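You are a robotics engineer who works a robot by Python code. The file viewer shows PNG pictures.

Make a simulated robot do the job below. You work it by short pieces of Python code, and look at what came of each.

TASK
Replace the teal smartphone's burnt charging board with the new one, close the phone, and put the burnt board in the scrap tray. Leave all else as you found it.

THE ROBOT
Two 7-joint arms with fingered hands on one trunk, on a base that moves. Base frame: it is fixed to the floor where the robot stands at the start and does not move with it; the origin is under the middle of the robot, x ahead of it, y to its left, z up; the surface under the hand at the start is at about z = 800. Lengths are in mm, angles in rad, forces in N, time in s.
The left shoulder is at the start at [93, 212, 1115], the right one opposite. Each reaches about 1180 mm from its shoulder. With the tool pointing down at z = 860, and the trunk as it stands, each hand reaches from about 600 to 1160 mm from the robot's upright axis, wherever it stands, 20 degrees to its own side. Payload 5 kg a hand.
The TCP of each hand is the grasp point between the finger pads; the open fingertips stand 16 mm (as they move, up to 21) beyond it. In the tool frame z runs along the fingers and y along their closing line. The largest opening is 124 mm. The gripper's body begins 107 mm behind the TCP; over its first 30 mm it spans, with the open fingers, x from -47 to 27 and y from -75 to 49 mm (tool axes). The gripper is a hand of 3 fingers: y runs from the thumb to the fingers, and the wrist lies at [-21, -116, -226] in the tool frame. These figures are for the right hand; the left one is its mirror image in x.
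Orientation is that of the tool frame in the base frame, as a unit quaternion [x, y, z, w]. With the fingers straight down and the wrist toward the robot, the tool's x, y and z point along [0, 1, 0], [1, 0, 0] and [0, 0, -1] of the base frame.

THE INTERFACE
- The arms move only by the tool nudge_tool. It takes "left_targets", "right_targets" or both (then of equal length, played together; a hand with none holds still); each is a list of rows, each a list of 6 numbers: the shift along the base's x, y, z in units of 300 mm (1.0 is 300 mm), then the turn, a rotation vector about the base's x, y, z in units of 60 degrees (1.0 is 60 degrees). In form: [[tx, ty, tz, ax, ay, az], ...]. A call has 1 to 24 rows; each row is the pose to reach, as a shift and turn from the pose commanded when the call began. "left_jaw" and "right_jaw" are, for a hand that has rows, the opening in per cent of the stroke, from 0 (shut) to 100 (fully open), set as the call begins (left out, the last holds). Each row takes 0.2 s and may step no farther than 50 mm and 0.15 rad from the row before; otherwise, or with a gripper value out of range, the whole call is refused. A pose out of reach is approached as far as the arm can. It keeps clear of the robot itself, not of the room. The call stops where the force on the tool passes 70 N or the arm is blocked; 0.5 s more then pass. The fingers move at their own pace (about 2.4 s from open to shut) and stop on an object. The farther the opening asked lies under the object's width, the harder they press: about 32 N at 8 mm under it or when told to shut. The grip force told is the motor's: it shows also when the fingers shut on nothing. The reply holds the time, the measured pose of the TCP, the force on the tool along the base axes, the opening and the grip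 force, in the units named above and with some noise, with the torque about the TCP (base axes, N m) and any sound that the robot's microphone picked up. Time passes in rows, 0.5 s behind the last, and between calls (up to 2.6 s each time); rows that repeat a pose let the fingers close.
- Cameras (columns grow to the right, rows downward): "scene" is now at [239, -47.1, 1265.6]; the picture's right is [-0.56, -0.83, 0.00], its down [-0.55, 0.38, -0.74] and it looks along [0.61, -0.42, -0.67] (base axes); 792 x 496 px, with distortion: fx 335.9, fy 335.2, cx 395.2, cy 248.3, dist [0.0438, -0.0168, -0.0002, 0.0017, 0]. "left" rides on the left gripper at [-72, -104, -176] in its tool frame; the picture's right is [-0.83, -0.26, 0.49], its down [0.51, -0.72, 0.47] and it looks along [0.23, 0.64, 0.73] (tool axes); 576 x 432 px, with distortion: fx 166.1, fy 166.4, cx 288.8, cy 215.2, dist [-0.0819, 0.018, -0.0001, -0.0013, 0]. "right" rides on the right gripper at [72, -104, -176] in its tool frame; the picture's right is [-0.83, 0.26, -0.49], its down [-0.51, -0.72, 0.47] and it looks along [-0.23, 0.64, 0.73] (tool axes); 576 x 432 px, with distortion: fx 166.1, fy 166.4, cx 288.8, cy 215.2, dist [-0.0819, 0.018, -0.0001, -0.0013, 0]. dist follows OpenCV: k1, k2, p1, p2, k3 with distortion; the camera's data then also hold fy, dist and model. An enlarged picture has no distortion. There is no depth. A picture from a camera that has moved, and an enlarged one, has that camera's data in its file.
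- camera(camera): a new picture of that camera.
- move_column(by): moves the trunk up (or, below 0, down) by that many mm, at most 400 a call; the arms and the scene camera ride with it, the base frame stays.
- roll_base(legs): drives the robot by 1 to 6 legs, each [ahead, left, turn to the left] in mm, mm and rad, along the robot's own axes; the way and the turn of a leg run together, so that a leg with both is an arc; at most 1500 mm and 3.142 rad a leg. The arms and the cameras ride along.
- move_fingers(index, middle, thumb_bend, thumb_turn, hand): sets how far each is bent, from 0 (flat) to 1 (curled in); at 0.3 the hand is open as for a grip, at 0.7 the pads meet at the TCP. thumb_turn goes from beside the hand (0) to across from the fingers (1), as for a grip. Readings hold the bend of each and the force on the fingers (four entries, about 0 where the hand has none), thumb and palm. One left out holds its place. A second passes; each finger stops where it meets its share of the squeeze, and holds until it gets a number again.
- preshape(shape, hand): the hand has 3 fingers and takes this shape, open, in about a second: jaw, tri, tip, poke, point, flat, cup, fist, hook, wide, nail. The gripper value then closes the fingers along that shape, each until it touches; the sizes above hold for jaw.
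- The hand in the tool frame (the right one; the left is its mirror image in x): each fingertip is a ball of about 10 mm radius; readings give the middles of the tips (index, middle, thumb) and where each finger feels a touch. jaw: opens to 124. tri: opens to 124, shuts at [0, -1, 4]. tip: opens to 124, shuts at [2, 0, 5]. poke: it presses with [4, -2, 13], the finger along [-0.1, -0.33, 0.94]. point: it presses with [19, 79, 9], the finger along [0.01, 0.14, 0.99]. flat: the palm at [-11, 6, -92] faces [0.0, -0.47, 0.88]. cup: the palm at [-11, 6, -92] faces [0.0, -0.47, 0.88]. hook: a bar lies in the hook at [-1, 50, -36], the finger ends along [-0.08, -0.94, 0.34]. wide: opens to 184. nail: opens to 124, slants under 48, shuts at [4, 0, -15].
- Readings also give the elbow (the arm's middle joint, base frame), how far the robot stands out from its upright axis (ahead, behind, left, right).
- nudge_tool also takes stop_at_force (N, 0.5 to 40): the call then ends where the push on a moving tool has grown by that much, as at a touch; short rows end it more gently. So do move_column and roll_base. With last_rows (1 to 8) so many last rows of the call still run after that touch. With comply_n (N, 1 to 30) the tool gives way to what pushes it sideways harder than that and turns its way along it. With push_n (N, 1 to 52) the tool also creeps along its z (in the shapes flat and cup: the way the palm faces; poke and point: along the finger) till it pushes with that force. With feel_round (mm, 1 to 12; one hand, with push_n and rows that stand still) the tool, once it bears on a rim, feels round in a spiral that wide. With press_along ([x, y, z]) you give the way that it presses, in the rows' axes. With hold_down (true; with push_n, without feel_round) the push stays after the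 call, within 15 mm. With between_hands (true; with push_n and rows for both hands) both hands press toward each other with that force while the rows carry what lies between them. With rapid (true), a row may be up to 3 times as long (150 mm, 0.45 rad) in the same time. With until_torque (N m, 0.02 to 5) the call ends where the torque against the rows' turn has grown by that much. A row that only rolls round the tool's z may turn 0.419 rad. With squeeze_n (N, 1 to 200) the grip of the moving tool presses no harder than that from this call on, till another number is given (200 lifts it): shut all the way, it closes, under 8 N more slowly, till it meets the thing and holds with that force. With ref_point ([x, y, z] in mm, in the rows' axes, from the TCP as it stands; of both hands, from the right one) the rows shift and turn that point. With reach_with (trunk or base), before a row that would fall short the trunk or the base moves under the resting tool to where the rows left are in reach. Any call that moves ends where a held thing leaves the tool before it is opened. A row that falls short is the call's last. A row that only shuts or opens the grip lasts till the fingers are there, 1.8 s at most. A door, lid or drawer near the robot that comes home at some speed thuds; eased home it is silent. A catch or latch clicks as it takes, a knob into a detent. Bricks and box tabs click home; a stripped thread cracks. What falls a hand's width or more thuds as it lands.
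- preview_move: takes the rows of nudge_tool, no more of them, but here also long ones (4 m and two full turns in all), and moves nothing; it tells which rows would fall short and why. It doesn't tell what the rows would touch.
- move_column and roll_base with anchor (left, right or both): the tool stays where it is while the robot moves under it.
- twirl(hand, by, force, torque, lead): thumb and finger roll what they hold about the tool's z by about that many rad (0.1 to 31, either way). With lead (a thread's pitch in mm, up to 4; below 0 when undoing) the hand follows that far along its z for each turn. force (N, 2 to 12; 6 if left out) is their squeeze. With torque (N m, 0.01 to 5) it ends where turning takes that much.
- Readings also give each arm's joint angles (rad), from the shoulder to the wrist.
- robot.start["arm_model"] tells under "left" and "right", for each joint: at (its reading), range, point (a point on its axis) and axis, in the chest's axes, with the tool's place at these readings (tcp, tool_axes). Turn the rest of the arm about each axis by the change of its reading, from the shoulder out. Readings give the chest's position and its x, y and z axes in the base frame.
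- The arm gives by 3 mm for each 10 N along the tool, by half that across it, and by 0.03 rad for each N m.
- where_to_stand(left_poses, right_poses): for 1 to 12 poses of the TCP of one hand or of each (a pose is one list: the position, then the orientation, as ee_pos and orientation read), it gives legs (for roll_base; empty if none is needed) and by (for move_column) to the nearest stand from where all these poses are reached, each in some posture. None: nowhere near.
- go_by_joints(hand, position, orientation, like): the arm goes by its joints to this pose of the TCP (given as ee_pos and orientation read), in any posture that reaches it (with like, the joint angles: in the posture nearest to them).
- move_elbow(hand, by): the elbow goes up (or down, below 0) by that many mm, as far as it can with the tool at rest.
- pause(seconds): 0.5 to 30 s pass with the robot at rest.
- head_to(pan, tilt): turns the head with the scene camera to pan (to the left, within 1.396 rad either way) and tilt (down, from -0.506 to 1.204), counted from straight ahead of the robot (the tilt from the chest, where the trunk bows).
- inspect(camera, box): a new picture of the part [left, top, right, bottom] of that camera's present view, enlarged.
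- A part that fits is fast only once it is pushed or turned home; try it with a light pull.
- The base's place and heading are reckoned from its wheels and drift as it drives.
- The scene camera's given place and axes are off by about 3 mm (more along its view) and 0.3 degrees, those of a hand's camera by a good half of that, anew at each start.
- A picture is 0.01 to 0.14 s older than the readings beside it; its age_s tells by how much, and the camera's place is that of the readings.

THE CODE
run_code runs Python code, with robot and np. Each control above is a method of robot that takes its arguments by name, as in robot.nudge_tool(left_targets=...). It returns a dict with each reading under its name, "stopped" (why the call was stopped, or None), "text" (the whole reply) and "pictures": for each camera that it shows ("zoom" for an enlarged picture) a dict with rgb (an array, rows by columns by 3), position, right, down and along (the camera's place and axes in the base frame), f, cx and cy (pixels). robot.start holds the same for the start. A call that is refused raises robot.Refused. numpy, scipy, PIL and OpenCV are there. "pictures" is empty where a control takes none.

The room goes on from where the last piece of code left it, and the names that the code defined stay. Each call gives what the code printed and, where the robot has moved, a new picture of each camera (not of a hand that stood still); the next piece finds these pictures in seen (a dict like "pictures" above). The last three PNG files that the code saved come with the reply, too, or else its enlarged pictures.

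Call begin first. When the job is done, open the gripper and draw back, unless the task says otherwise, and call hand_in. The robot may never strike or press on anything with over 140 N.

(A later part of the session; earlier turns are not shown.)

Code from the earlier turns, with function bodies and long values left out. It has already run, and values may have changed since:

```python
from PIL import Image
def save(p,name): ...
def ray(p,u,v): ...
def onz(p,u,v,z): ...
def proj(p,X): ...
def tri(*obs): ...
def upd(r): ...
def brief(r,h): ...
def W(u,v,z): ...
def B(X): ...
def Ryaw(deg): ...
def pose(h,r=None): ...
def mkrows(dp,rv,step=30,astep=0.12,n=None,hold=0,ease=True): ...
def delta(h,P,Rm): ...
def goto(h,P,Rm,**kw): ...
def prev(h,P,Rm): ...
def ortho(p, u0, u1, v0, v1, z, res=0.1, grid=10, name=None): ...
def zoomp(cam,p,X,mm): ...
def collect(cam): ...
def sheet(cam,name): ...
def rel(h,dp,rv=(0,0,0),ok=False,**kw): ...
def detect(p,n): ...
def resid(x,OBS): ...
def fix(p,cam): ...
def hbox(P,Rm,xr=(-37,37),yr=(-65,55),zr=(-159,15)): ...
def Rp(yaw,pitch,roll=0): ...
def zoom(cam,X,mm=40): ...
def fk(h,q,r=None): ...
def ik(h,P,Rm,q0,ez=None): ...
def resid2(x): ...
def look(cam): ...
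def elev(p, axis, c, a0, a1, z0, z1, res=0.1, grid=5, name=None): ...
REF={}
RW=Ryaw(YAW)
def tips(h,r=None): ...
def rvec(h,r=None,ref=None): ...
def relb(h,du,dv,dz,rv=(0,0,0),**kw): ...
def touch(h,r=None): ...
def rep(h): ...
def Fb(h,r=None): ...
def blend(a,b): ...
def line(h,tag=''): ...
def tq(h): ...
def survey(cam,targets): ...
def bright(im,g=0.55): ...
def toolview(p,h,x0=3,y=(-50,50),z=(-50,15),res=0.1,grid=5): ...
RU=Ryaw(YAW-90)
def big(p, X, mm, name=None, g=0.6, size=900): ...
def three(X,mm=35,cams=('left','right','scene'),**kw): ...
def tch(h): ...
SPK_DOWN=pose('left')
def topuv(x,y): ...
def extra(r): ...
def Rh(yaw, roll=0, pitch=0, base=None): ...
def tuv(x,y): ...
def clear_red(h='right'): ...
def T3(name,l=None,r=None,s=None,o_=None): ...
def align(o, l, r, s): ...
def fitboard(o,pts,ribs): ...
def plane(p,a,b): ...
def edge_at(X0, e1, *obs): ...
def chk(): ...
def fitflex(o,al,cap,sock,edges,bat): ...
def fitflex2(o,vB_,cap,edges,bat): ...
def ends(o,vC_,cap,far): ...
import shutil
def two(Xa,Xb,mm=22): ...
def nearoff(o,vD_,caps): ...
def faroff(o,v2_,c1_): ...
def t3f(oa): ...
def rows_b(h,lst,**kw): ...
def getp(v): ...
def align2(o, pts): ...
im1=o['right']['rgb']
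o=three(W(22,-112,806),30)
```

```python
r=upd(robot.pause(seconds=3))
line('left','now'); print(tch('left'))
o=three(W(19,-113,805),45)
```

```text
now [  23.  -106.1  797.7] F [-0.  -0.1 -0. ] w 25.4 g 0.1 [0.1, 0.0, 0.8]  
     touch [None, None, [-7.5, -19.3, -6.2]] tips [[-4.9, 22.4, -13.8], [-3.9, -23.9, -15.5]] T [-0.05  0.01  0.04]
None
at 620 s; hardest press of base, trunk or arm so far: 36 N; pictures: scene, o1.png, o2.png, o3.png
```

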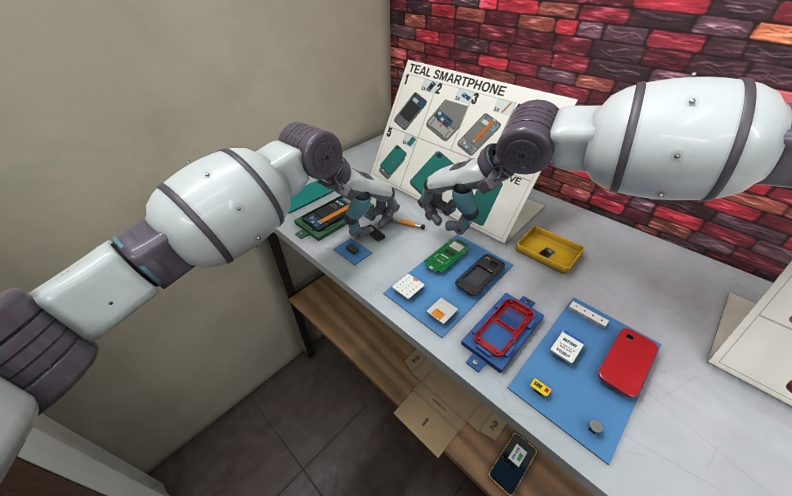

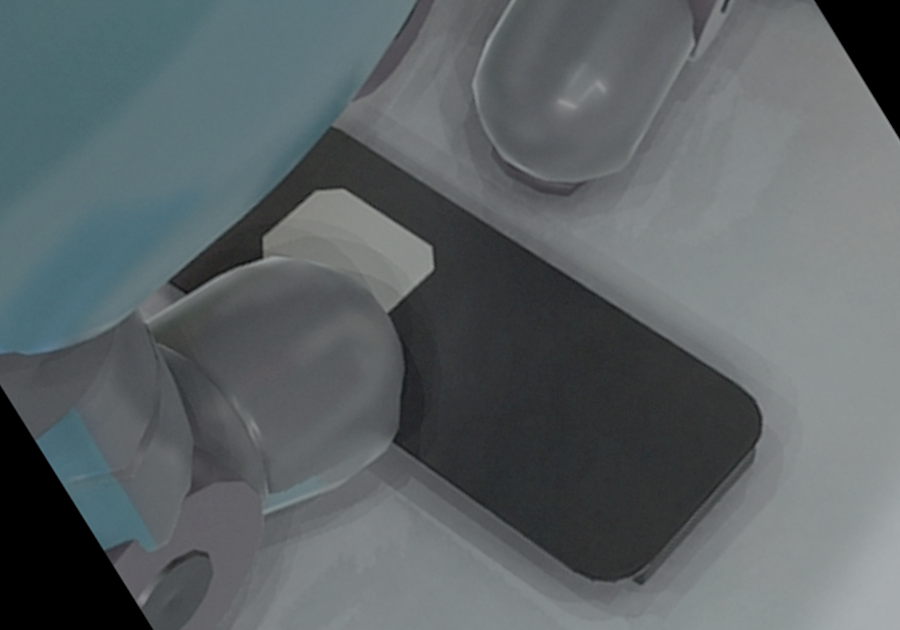

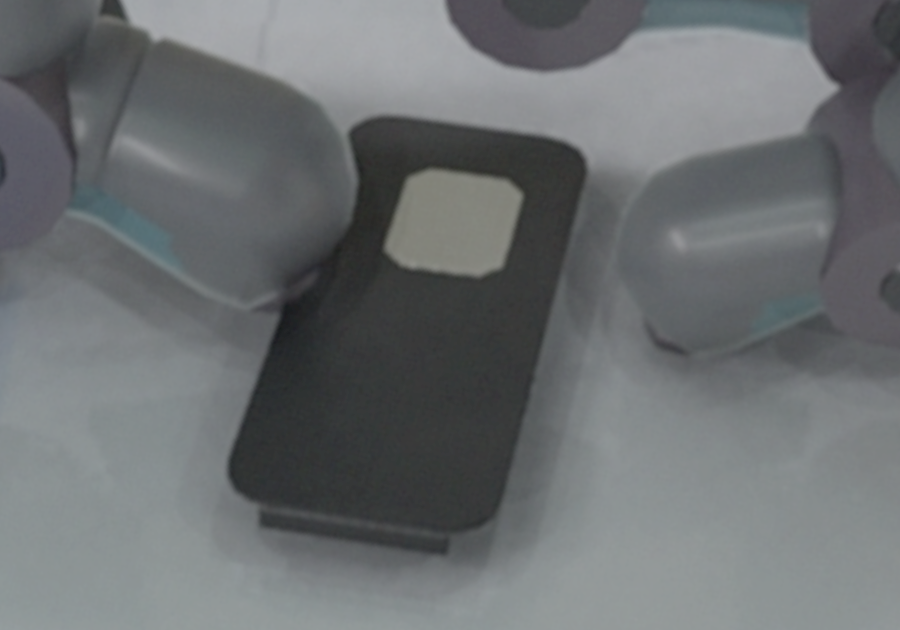

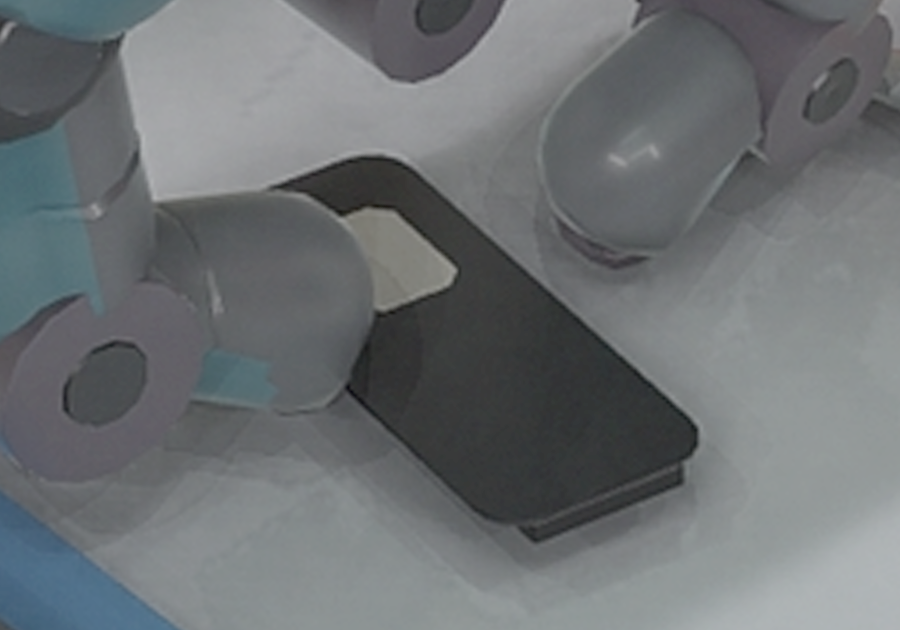

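```python
for i in range(3):
    r=upd(robot.pause(seconds=6))
    line('left','wait'); tch('left')
o=three(W(19,-113,805),45,cams=('left','right'))
```

```text
wait [  22.9 -106.1  797.8] F [-0.2 -0.1 -0. ] w 25.4 g 0.0 [0.0, 0.0, 0.2]  
     touch None tips [[-4.9, 22.4, -13.8], [-3.9, -23.9, -15.5]] T [0.04 0.   0.  ]
wait [  22.9 -106.1  797.8] F [-0.   0.1 -0.1] w 25.4 g 0.0 [0.0, 0.0, 0.2]  
     touch None tips [[-4.9, 22.4, -13.8], [-3.9, -23.9, -15.5]] T [ 0.03  0.03 -0.01]
wait [  22.9 -106.1  797.7] F [ 0.1 -0.  -0.1] w 25.4 g 0.1 [0.1, 0.0, 0.1]  
     touch None tips [[-4.9, 22.4, -13.8], [-3.9, -23.9, -15.5]] T [ 0.01 -0.01  0.01]
at 638 s; hardest press of base, trunk or arm so far: 36 N; pictures: scene, o1.png, o2.png
```

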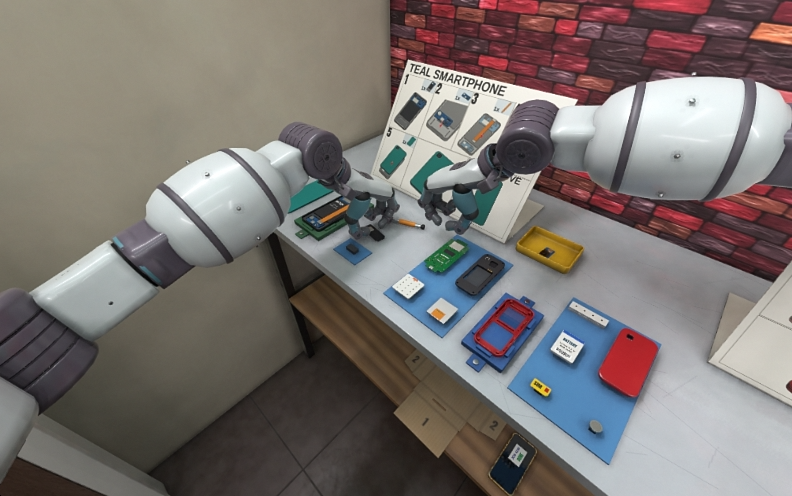

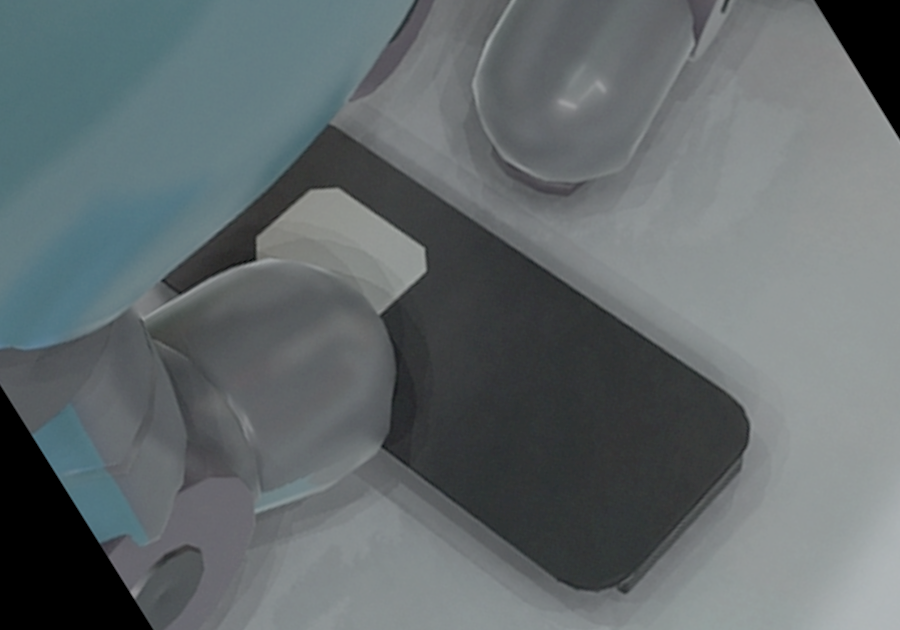

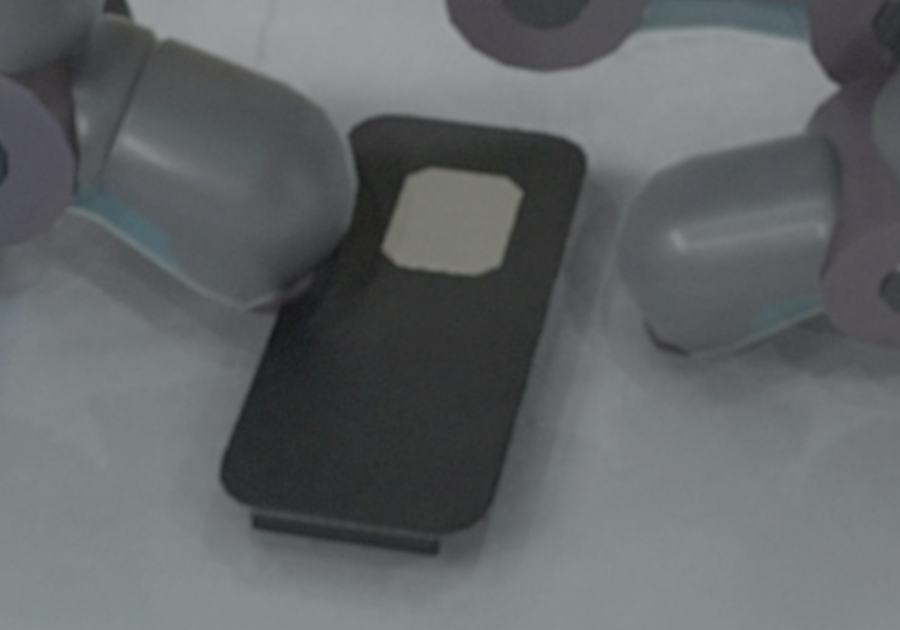

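```python
relb('left',-3.0,0,0,n=3,hold=2,quiet=True)
line('left','moved'); tch('left')
o=three(W(19,-113,805),45,cams=('left','right'))
```

```text
moved [  19.7 -106.5  798.6] F [-0.4  0.2  0.2] w 25.4 g 0.1 [0.0, 0.0, 0.2]  
     touch None tips [[-4.9, 22.4, -13.8], [-3.9, -23.9, -15.5]] T [ 0.01  0.04 -0.01]
at 639 s; hardest press of base, trunk or arm so far: 36 N; pictures: scene, o1.png, o2.png
```

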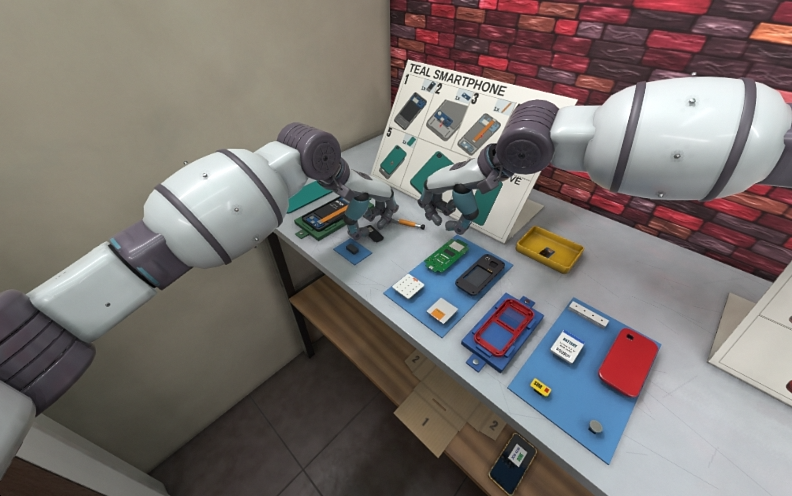

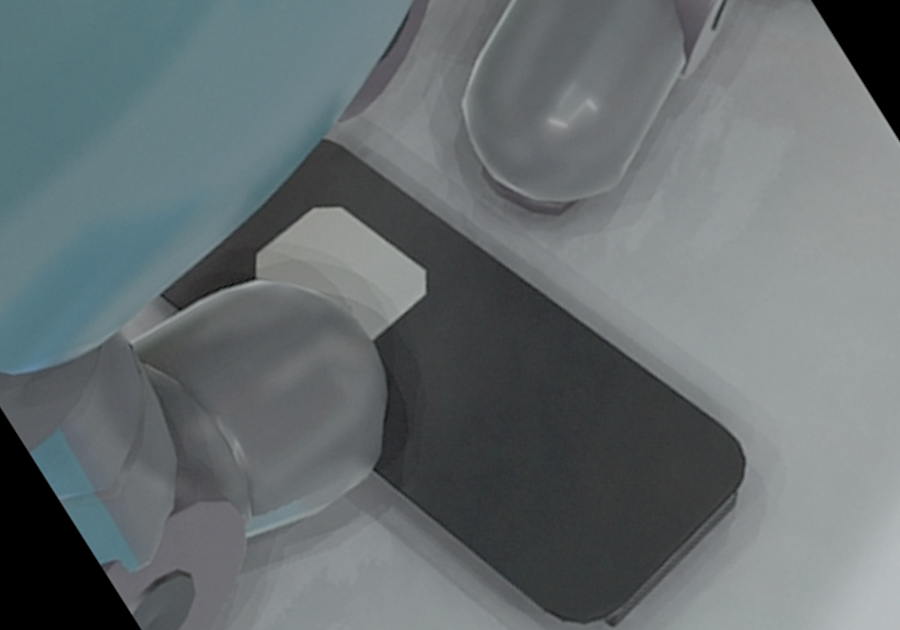

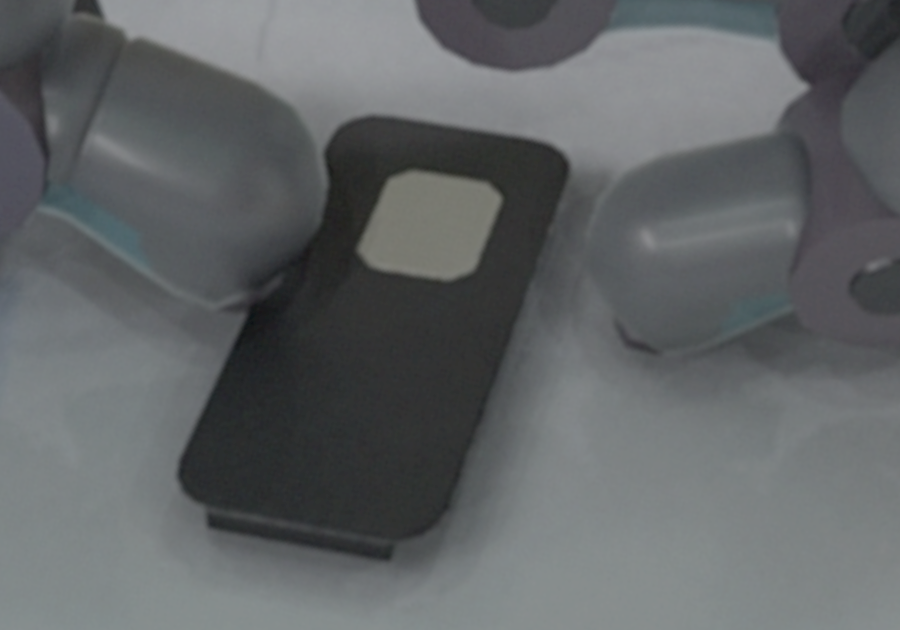

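```python
p=zoom('right',W(3,-112,805),12)
big(p,W(3,-112,805),12,'z1.png')
p2=zoom('right',W(34,-112,805),12)
big(p2,W(34,-112,805),12,'z2.png')
import inspect as _i
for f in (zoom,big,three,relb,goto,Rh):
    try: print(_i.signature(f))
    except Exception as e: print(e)
```

```text
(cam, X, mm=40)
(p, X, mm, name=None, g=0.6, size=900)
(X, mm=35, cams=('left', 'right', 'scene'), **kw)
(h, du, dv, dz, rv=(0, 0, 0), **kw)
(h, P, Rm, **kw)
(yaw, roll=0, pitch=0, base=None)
at 639 s; hardest press of base, trunk or arm so far: 36 N; pictures: z1.png, z2.png
```

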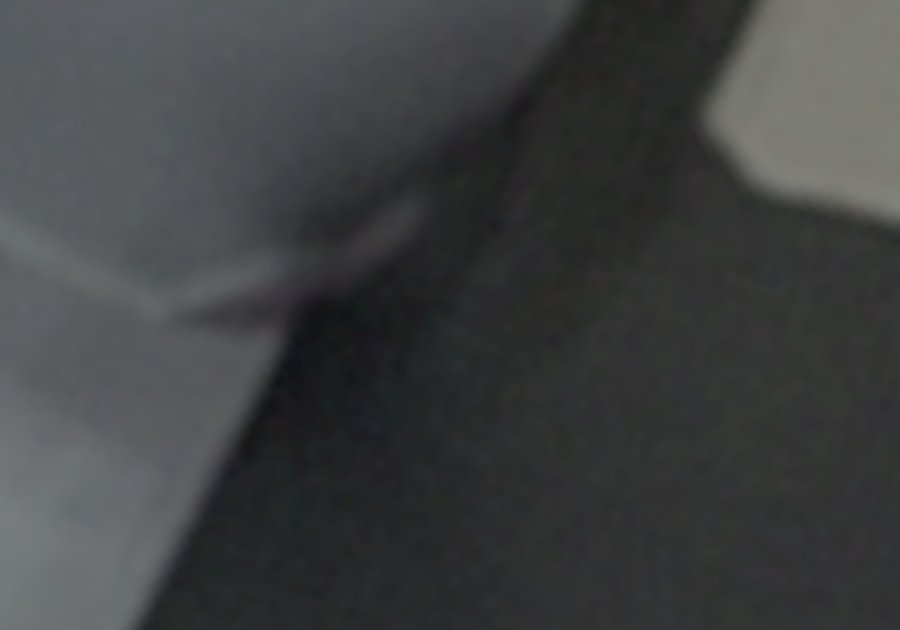

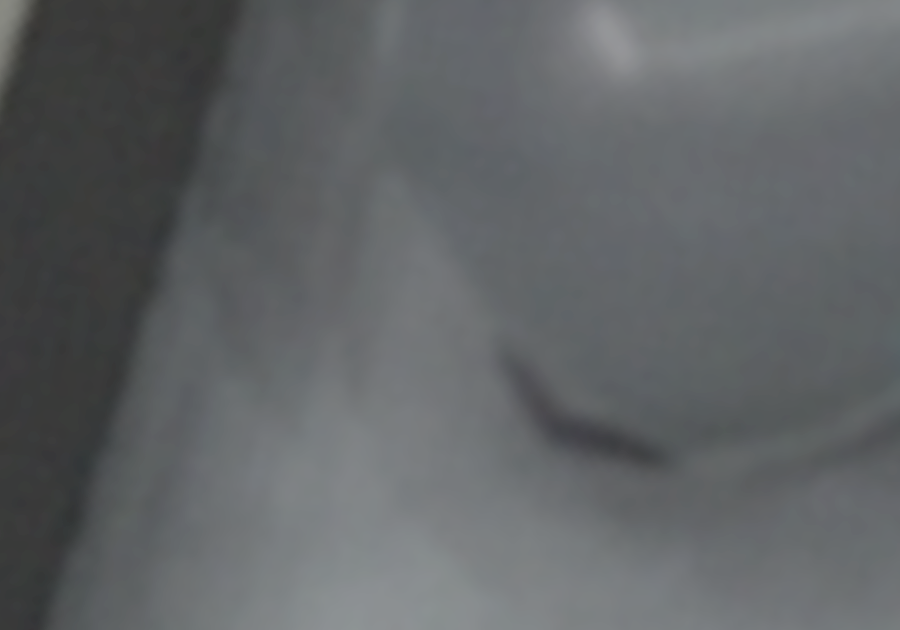

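```python
relb('left',0,0,2.5,n=3,hold=3,quiet=True)
line('left','up'); tch('left')
o=three(W(19,-113,805),45,cams=('left','right'))
p=zoom('right',W(3,-112,805),12)
big(p,W(3,-112,805),12,'z1.png')
```

```text
up [  20.3 -104.9  799.5] F [0.  0.2 0.2] w 25.4 g 0.1 [0.1, 0.0, 0.5]  
     touch [None, None, [-4.5, -17.2, -5.6]] tips [[-4.9, 22.4, -13.8], [-2.9, -22.6, -15.9]] T [-0.01 -0.02  0.  ]
at 641 s; hardest press of base, trunk or arm so far: 36 N; pictures: scene, o1.png, o2.png, z1.png
```

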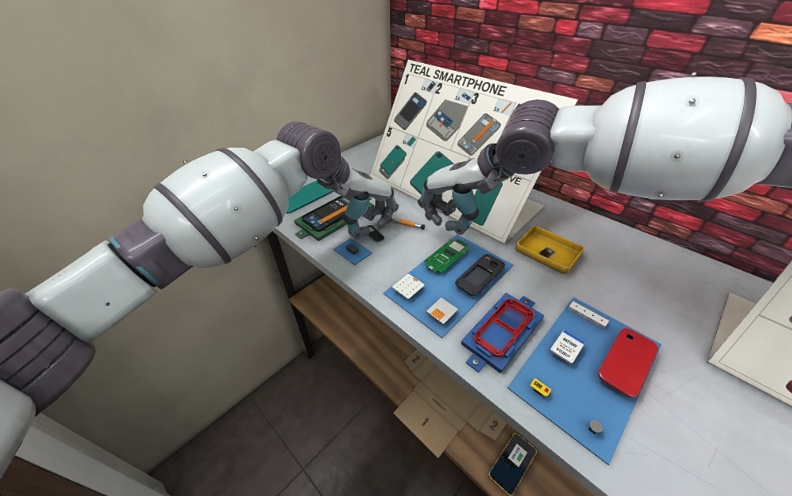

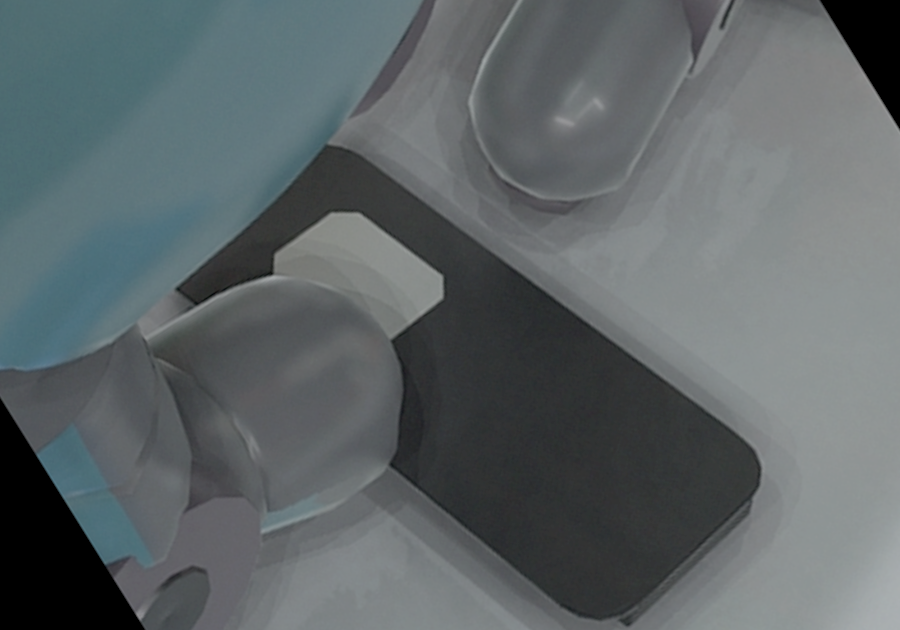

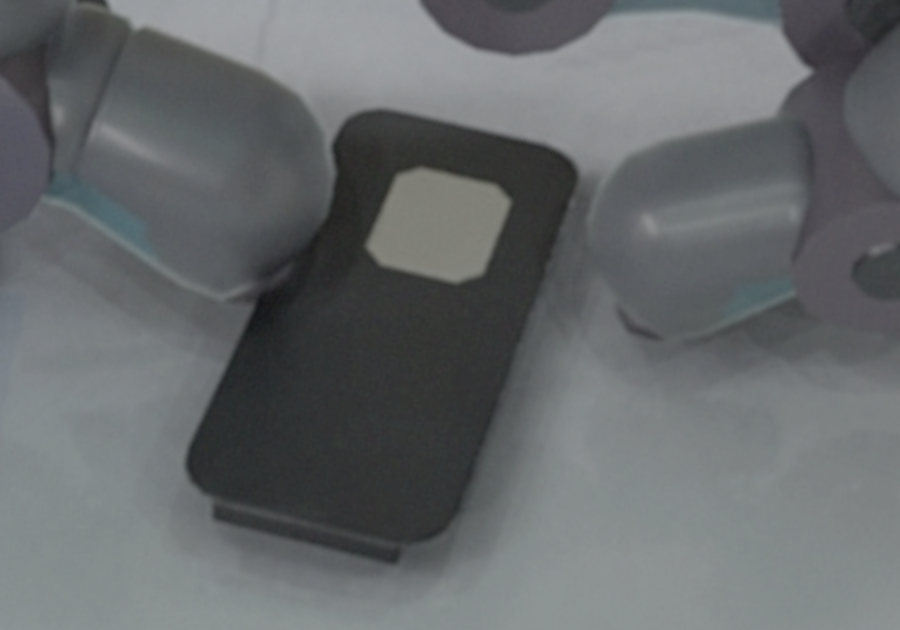

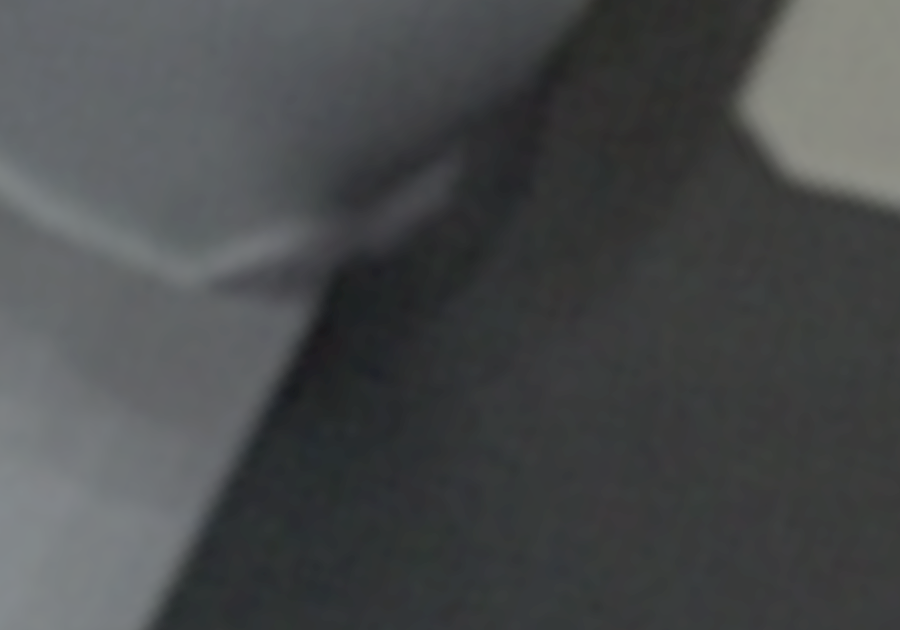

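```python
relb('left',1.0,0,-3.5,n=3,hold=2,quiet=True)
line('left','down'); tch('left')
relb('left',0,0,0,n=1,hold=8,jaw=0,squeeze_n=6,quiet=True)
line('left','closed'); tch('left')
print(rvec('left',ref=RU))
o=three(W(17,-113,805),45)
```

```text
down [  20.8 -105.5  796.3] F [ 0.3  0.2 -0.4] w 24.8 g 0.1 [0.1, 0.0, 0.2]  
     touch None tips [[-4.9, 22.4, -13.8], [-2.1, -23.9, -16.6]] T [-0.02  0.01 -0.01]
closed [  20.8 -105.5  796.7] F [ 0.1 -0.   0.6] w 14.7 g 4.9 [5.9, 0.0, 9.9]  
     touch [[-2.9, 10.1, -6.2], None, [-6.6, -16.5, -6.6]] tips [[-6.5, 15.4, -14.0], [-2.9, -19.9, -17.5]] T [ 0.04 -0.    0.03]
[ 0.13  2.11 -3.01]
at 644 s; hardest press of base, trunk or arm so far: 36 N; pictures: scene, left, o1.png, o2.png, o3.png
```

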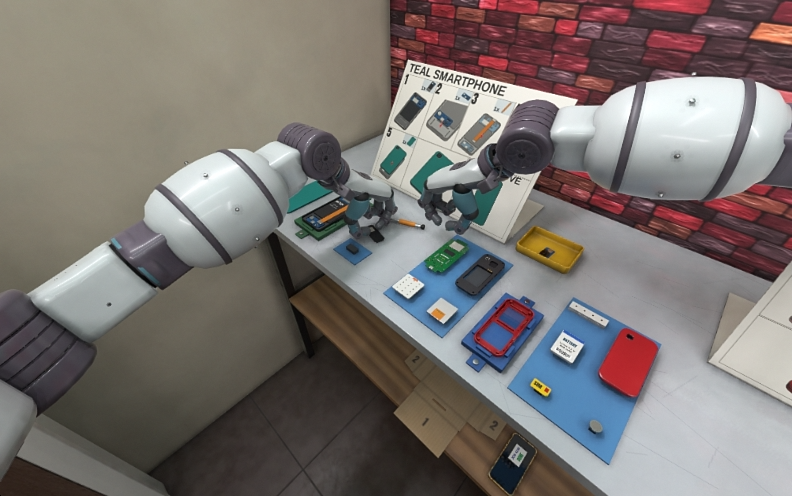

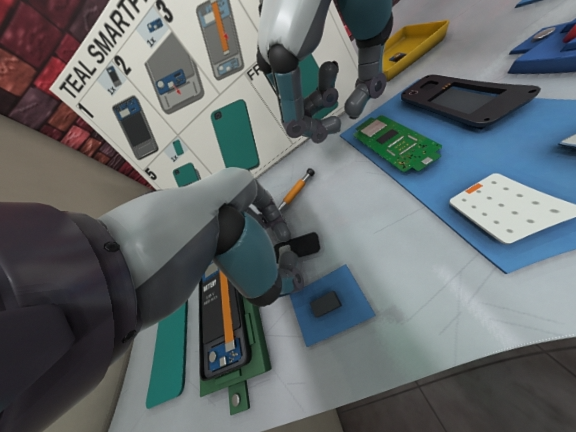

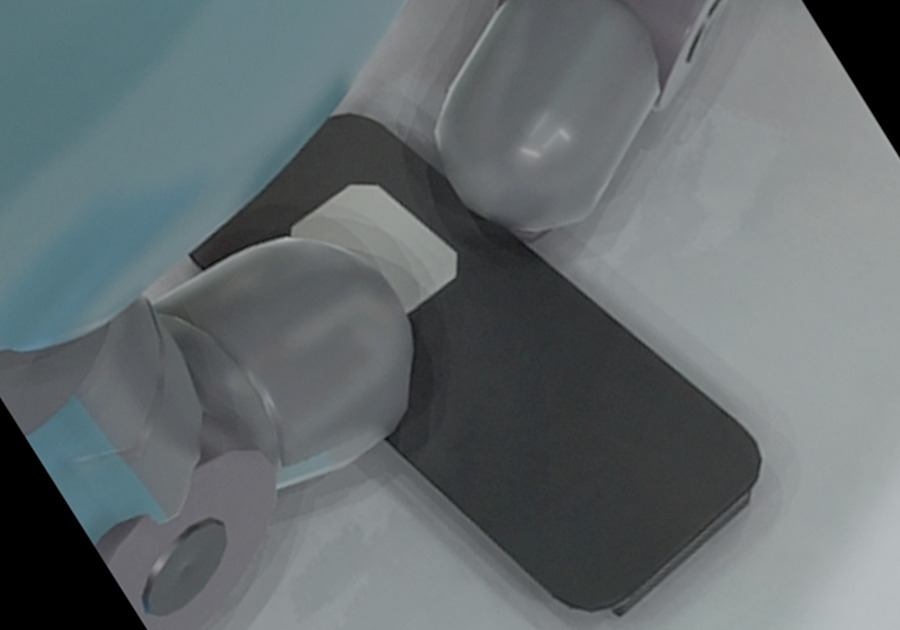

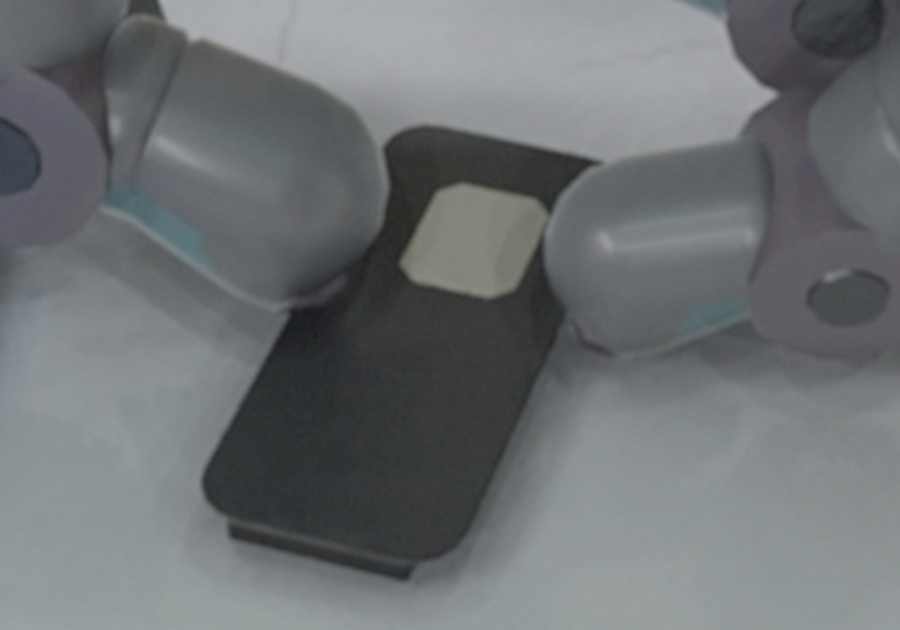

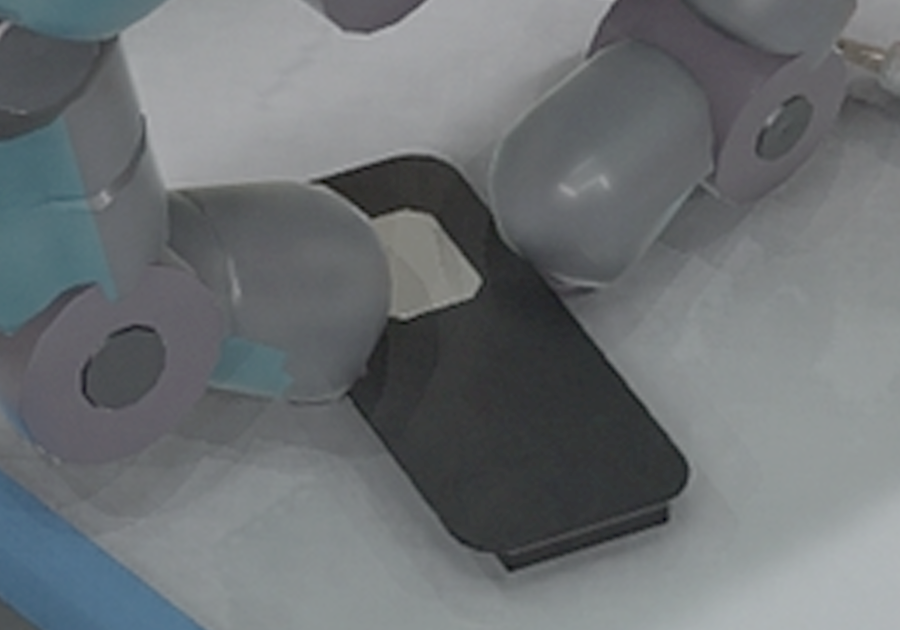

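```python
r=upd(robot.pause(seconds=2)); line('left','settle'); tch('left')
o=three(W(17,-113,805),45,cams=('left','right'))
ortho(o['right'] ,-20,60,-155,-70,805.7,res=0.1,grid=10,name='t1.png') if False else None
pr=zoom('right',W(17,-113,805),50); ortho(pr,-20,60,-155,-70,805.7,res=0.1,grid=10,name='t1.png')
pl=zoom('left',W(17,-113,805),50); ortho(pl,-20,60,-155,-70,805.7,res=0.1,grid=10,name='t2.png')
```

```text
settle [  20.8 -105.5  796.7] F [0.2 0.3 0.8] w 14.7 g 5.3 [5.7, 0.0, 10.1]  
     touch [[-2.9, 9.5, -7.2], None, [-6.8, -17.0, -5.6]] tips [[-6.5, 15.4, -14.0], [-2.9, -19.9, -17.5]] T [-0.   -0.02 -0.01]
at 646 s; hardest press of base, trunk or arm so far: 36 N; pictures: scene, o2.png, t1.png, t2.png
```

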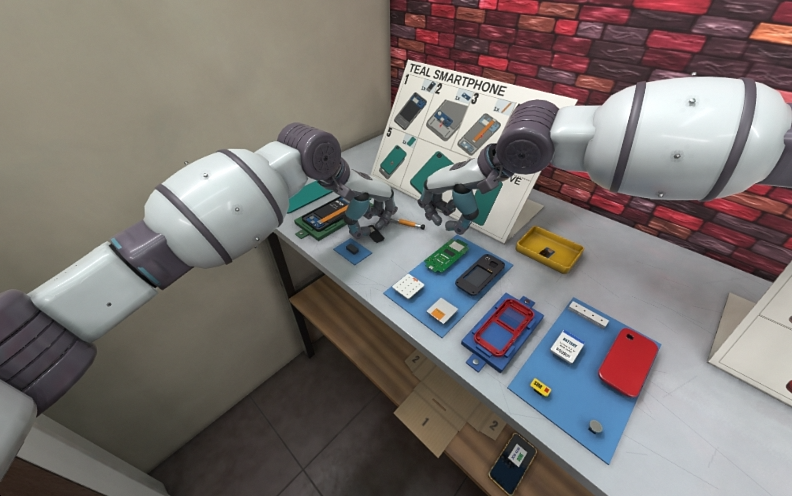

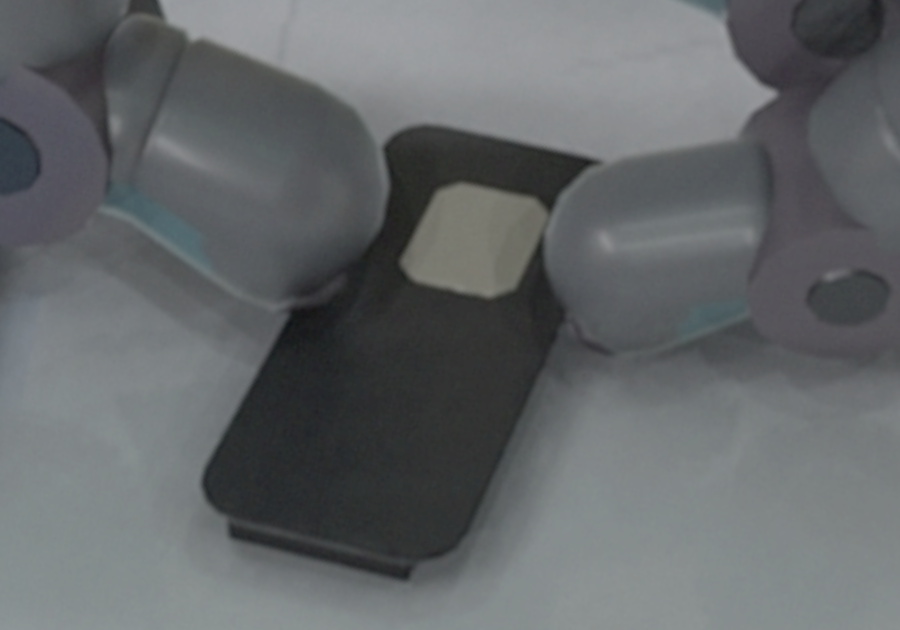

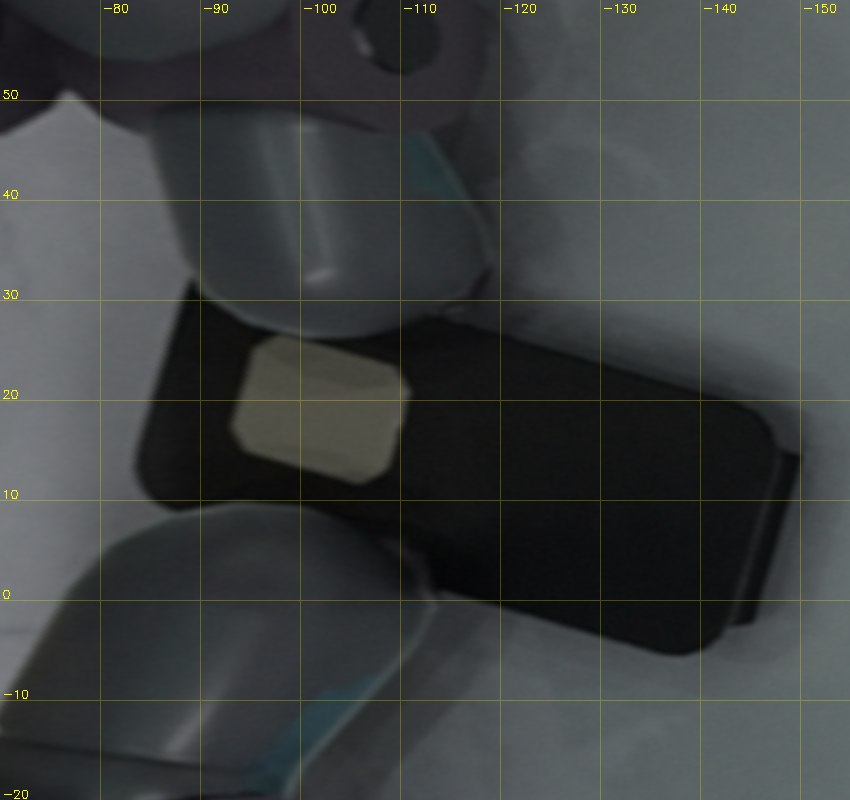

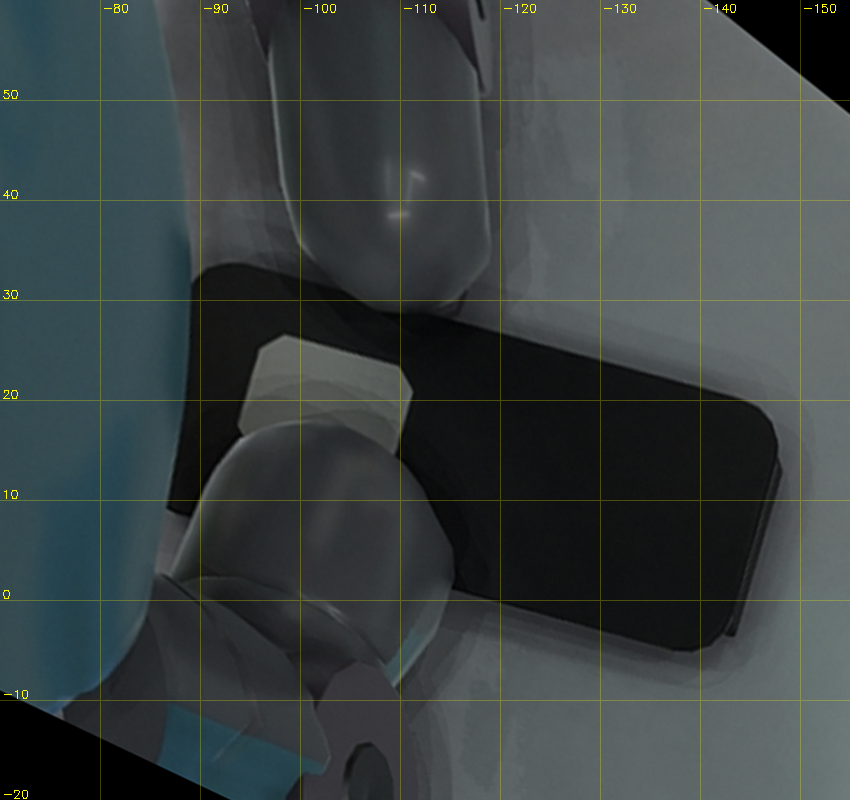

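```python
relb('left',0,0,8,n=3,hold=1,quiet=True); line('left','lift8'); tch('left')
relb('left',0,0,37,n=4,hold=1,quiet=True); line('left','lift45'); tch('left')
relb('left',-75.5,117.0,0,rv=(0,0,15.4),n=12,hold=2,quiet=True); line('left','over'); tch('left')
print(rvec('left',ref=RU))
relb('left',0,0,-16.5,n=4,hold=2,quiet=True,stop_at_force=5,ok=True); line('left','down'); tch('left')
print('elbow',B(np.array(last['left']['elbow'])) if 'last' in globals() and isinstance(last,dict) and 'left' in last else None)
goto('right',W(14,-190,842),RW,quiet=True,hold=2); line('right','obs')
o=three(W(-58,0,826),50)
```

```text
Traceback (most recent call last):
  File "code196", line 1, in <module>
    relb('left',0,0,8,n=3,hold=1,quiet=True); line('left','lift8'); tch('left')
    ~~~~^^^^^^^^^^^^^^^^^^^^^^^^^^^^^^^^^^^^
  File "code27", line 3, in relb
    return rel(h,du*U+dv*V+dz*Z,np.deg2rad(rv[0]*U+rv[1]*V+rv[2]*Z),**kw)
  File "code12", line 5, in rel
    if r['stopped'] and not ok and 'stop_at_force' not in kw: raise RuntimeError(r['stopped'])
                                                              ^^^^^^^^^^^^^^^^^^^^^^^^^^^^^^^^
RuntimeError: stopped in row 3 (left hand): the held thing left the tool; the commanded pose is now the measured one
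at 647 s; hardest press of base, trunk or arm so far: 36 N; pictures: scene, left
```

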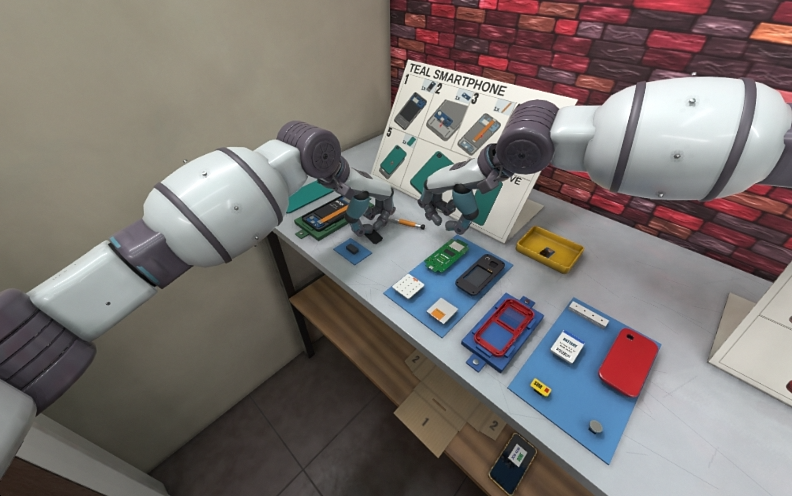

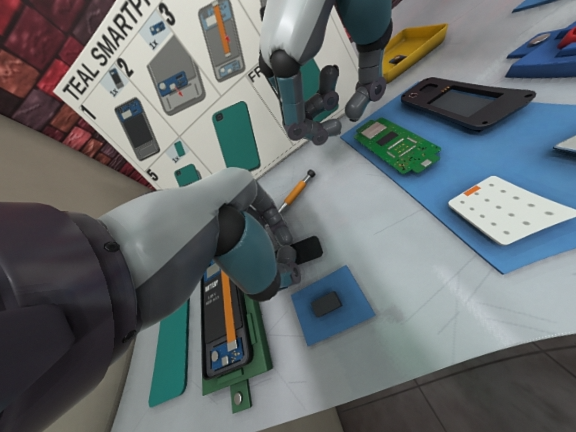

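```python
r=upd(robot.pause(seconds=0.5)); line('left','now'); tch('left')
o=three(W(14,-113,805),45)
```

```text
now [  20.2 -106.   801.1] F [0.2 0.4 0.2] w 0.1 g 6.2 [0.0, 0.0, 0.0]  
     touch None tips [[-6.0, 7.6, -12.9], [-2.9, -9.9, -15.6]] T [ 0.02 -0.01 -0.02]
at 648 s; hardest press of base, trunk or arm so far: 36 N; pictures: scene, o1.png, o2.png, o3.png
```

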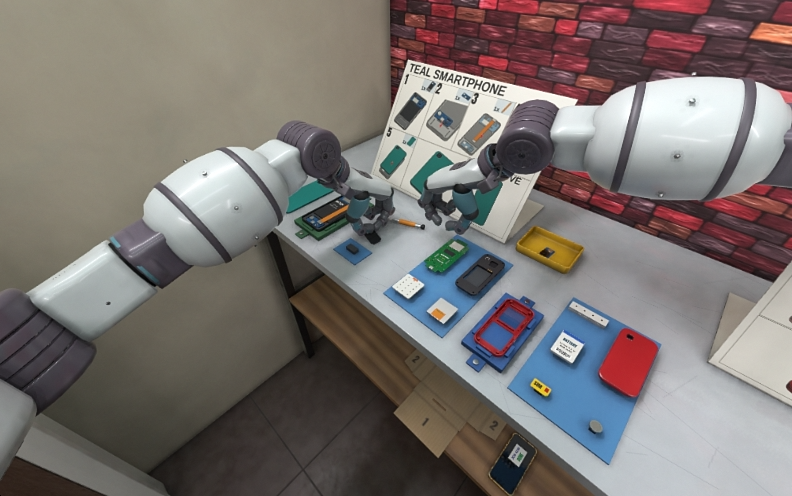

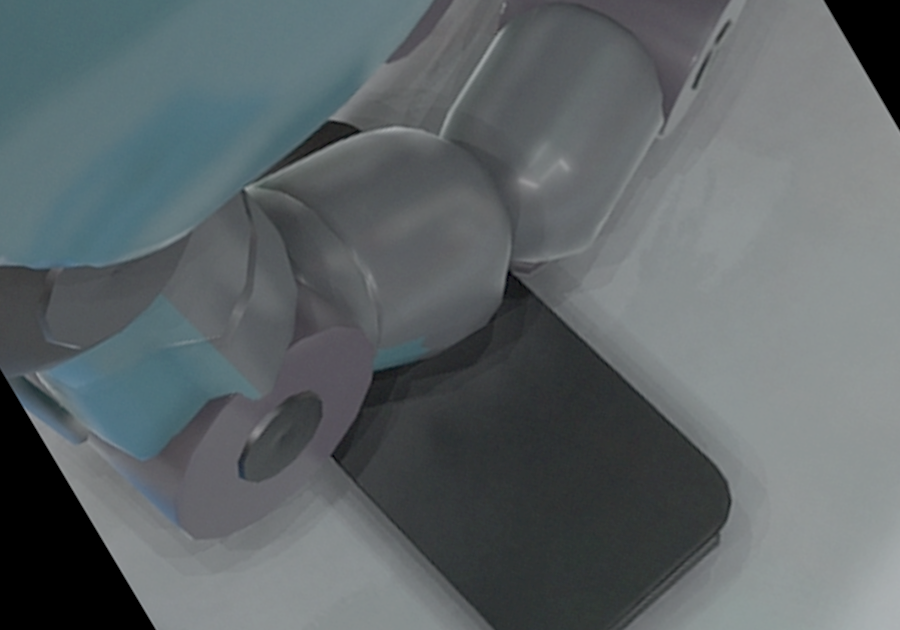

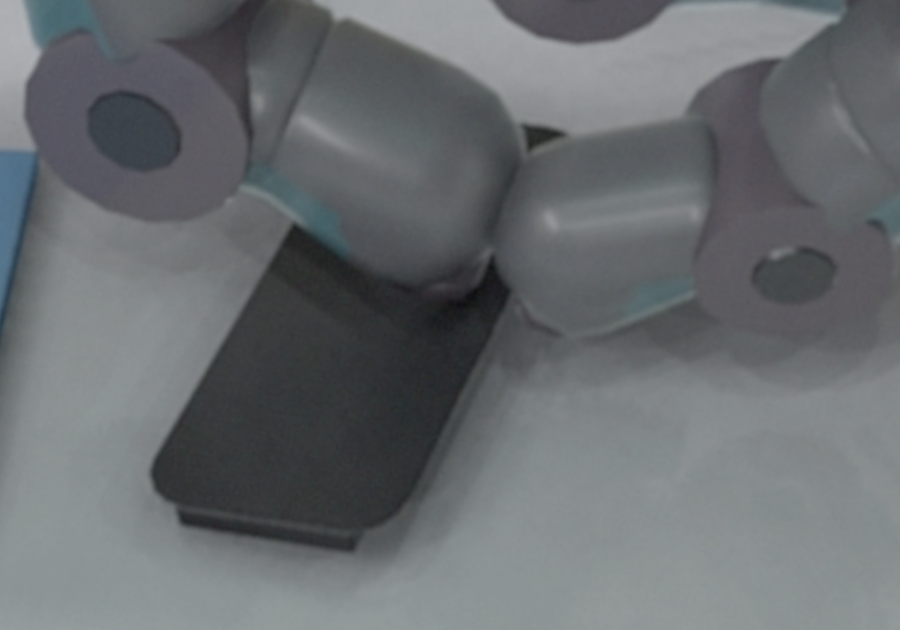

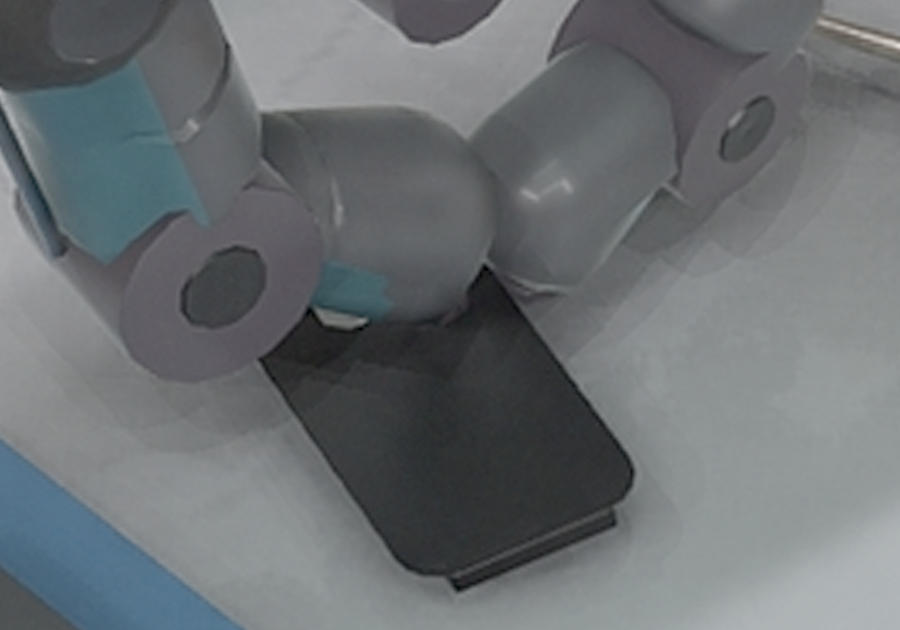

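```python
relb('left',0,0,8,n=2,hold=1,quiet=True)
r=relb('left',0,0,0,n=1,hold=3,jaw=22,quiet=True); line('left','open'); tch('left')
r=upd(robot.pause(seconds=0.5))
print([k for k in r.keys()])
pr=zoom('right',W(10,-113,805),55); ortho(pr,-30,50,-155,-70,805.7,res=0.1,grid=10,name='t1.png')
pl=zoom('left',W(10,-113,805),55); ortho(pl,-30,50,-155,-70,805.7,res=0.1,grid=10,name='t2.png')
print(REF.keys()); print(SPK_DOWN)
big(REF['spk_down'],W(19,-113,805),45,'z1.png')
```

```text
open [  20.3 -105.3  809.8] F [-0.  -0.2  0.1] w 27.5 g 0.0 [0.1, 0.1, 0.1]  
     touch None tips [[-3.7, 24.2, -13.5], [-2.3, -25.2, -16.8]] T [ 0.02  0.01 -0.02]
['stopped', 'text', 'time', 'left_ee_pos', 'left_orientation', 'left_wrist_force', 'left_mean force', 'left_ft_torque', 'left_gripper_width', 'left_grasp_force', 'left_shape', 'left_bend', 'left_finger forces', 'left_fingertips', 'left_joint angles', 'left_elbow', 'right_ee_pos', 'right_orientation', 'right_wrist_force', 'right_mean force', 'right_ft_torque', 'right_gripper_width', 'right_grasp_force', 'right_shape', 'right_bend', 'right_finger forces', 'right_fingertips', 'right_joint angles', 'right_elbow', 'trunk travel left (down, up)', 'robot x, y, heading', 'stands out', 'chest position', 'chest axes', 'head pan, tilt', 'hardest press of base, trunk or arm so far', 'stops so far', 'pictures']
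dict_keys(['closed_scene', 'closed_left', 'closed_right', 'cover_grip_left', 'cover_grip_scene', 'cover_up8_left', 'cover_up8_scene', 'cover_down_left', 'spk_front', 'spk_grip', 'spk_up', 'spk_down', 'flex_scene', 'flex_left_low', 'flex_left_top', 'flex_right_low', 'flex_grip', 'flex_grip_right_low', 'flex_grip2', 'empty_top', 'empty_left', 'board_grip', 'board_up', 'pocket_left', 'new_board_in', 'flex_back'])
(array([ 727.9, -177.3,  797.4]), array([[ 0.85,  0.53, -0.  ],
       [ 0.53, -0.85,  0.  ],
       [-0.  , -0.  , -1.  ]]))
Traceback (most recent call last):
  File "code198", line 8, in <module>
    big(REF['spk_down'],W(19,-113,805),45,'z1.png')
    ~~~^^^^^^^^^^^^^^^^^^^^^^^^^^^^^^^^^^^^^^^^^^^^
  File "code53", line 5, in big
    o=p['position']; a=np.array(X)-o; D=np.linalg.norm(a); a/=D; rt=np.cross(a,Z); rt/=np.linalg.norm(rt); dn=np.cross(a,rt)
      ~^^^^^^^^^^^^
KeyError: 'position'
at 651 s; hardest press of base, trunk or arm so far: 36 N; pictures: scene, left, t1.png, t2.png
```

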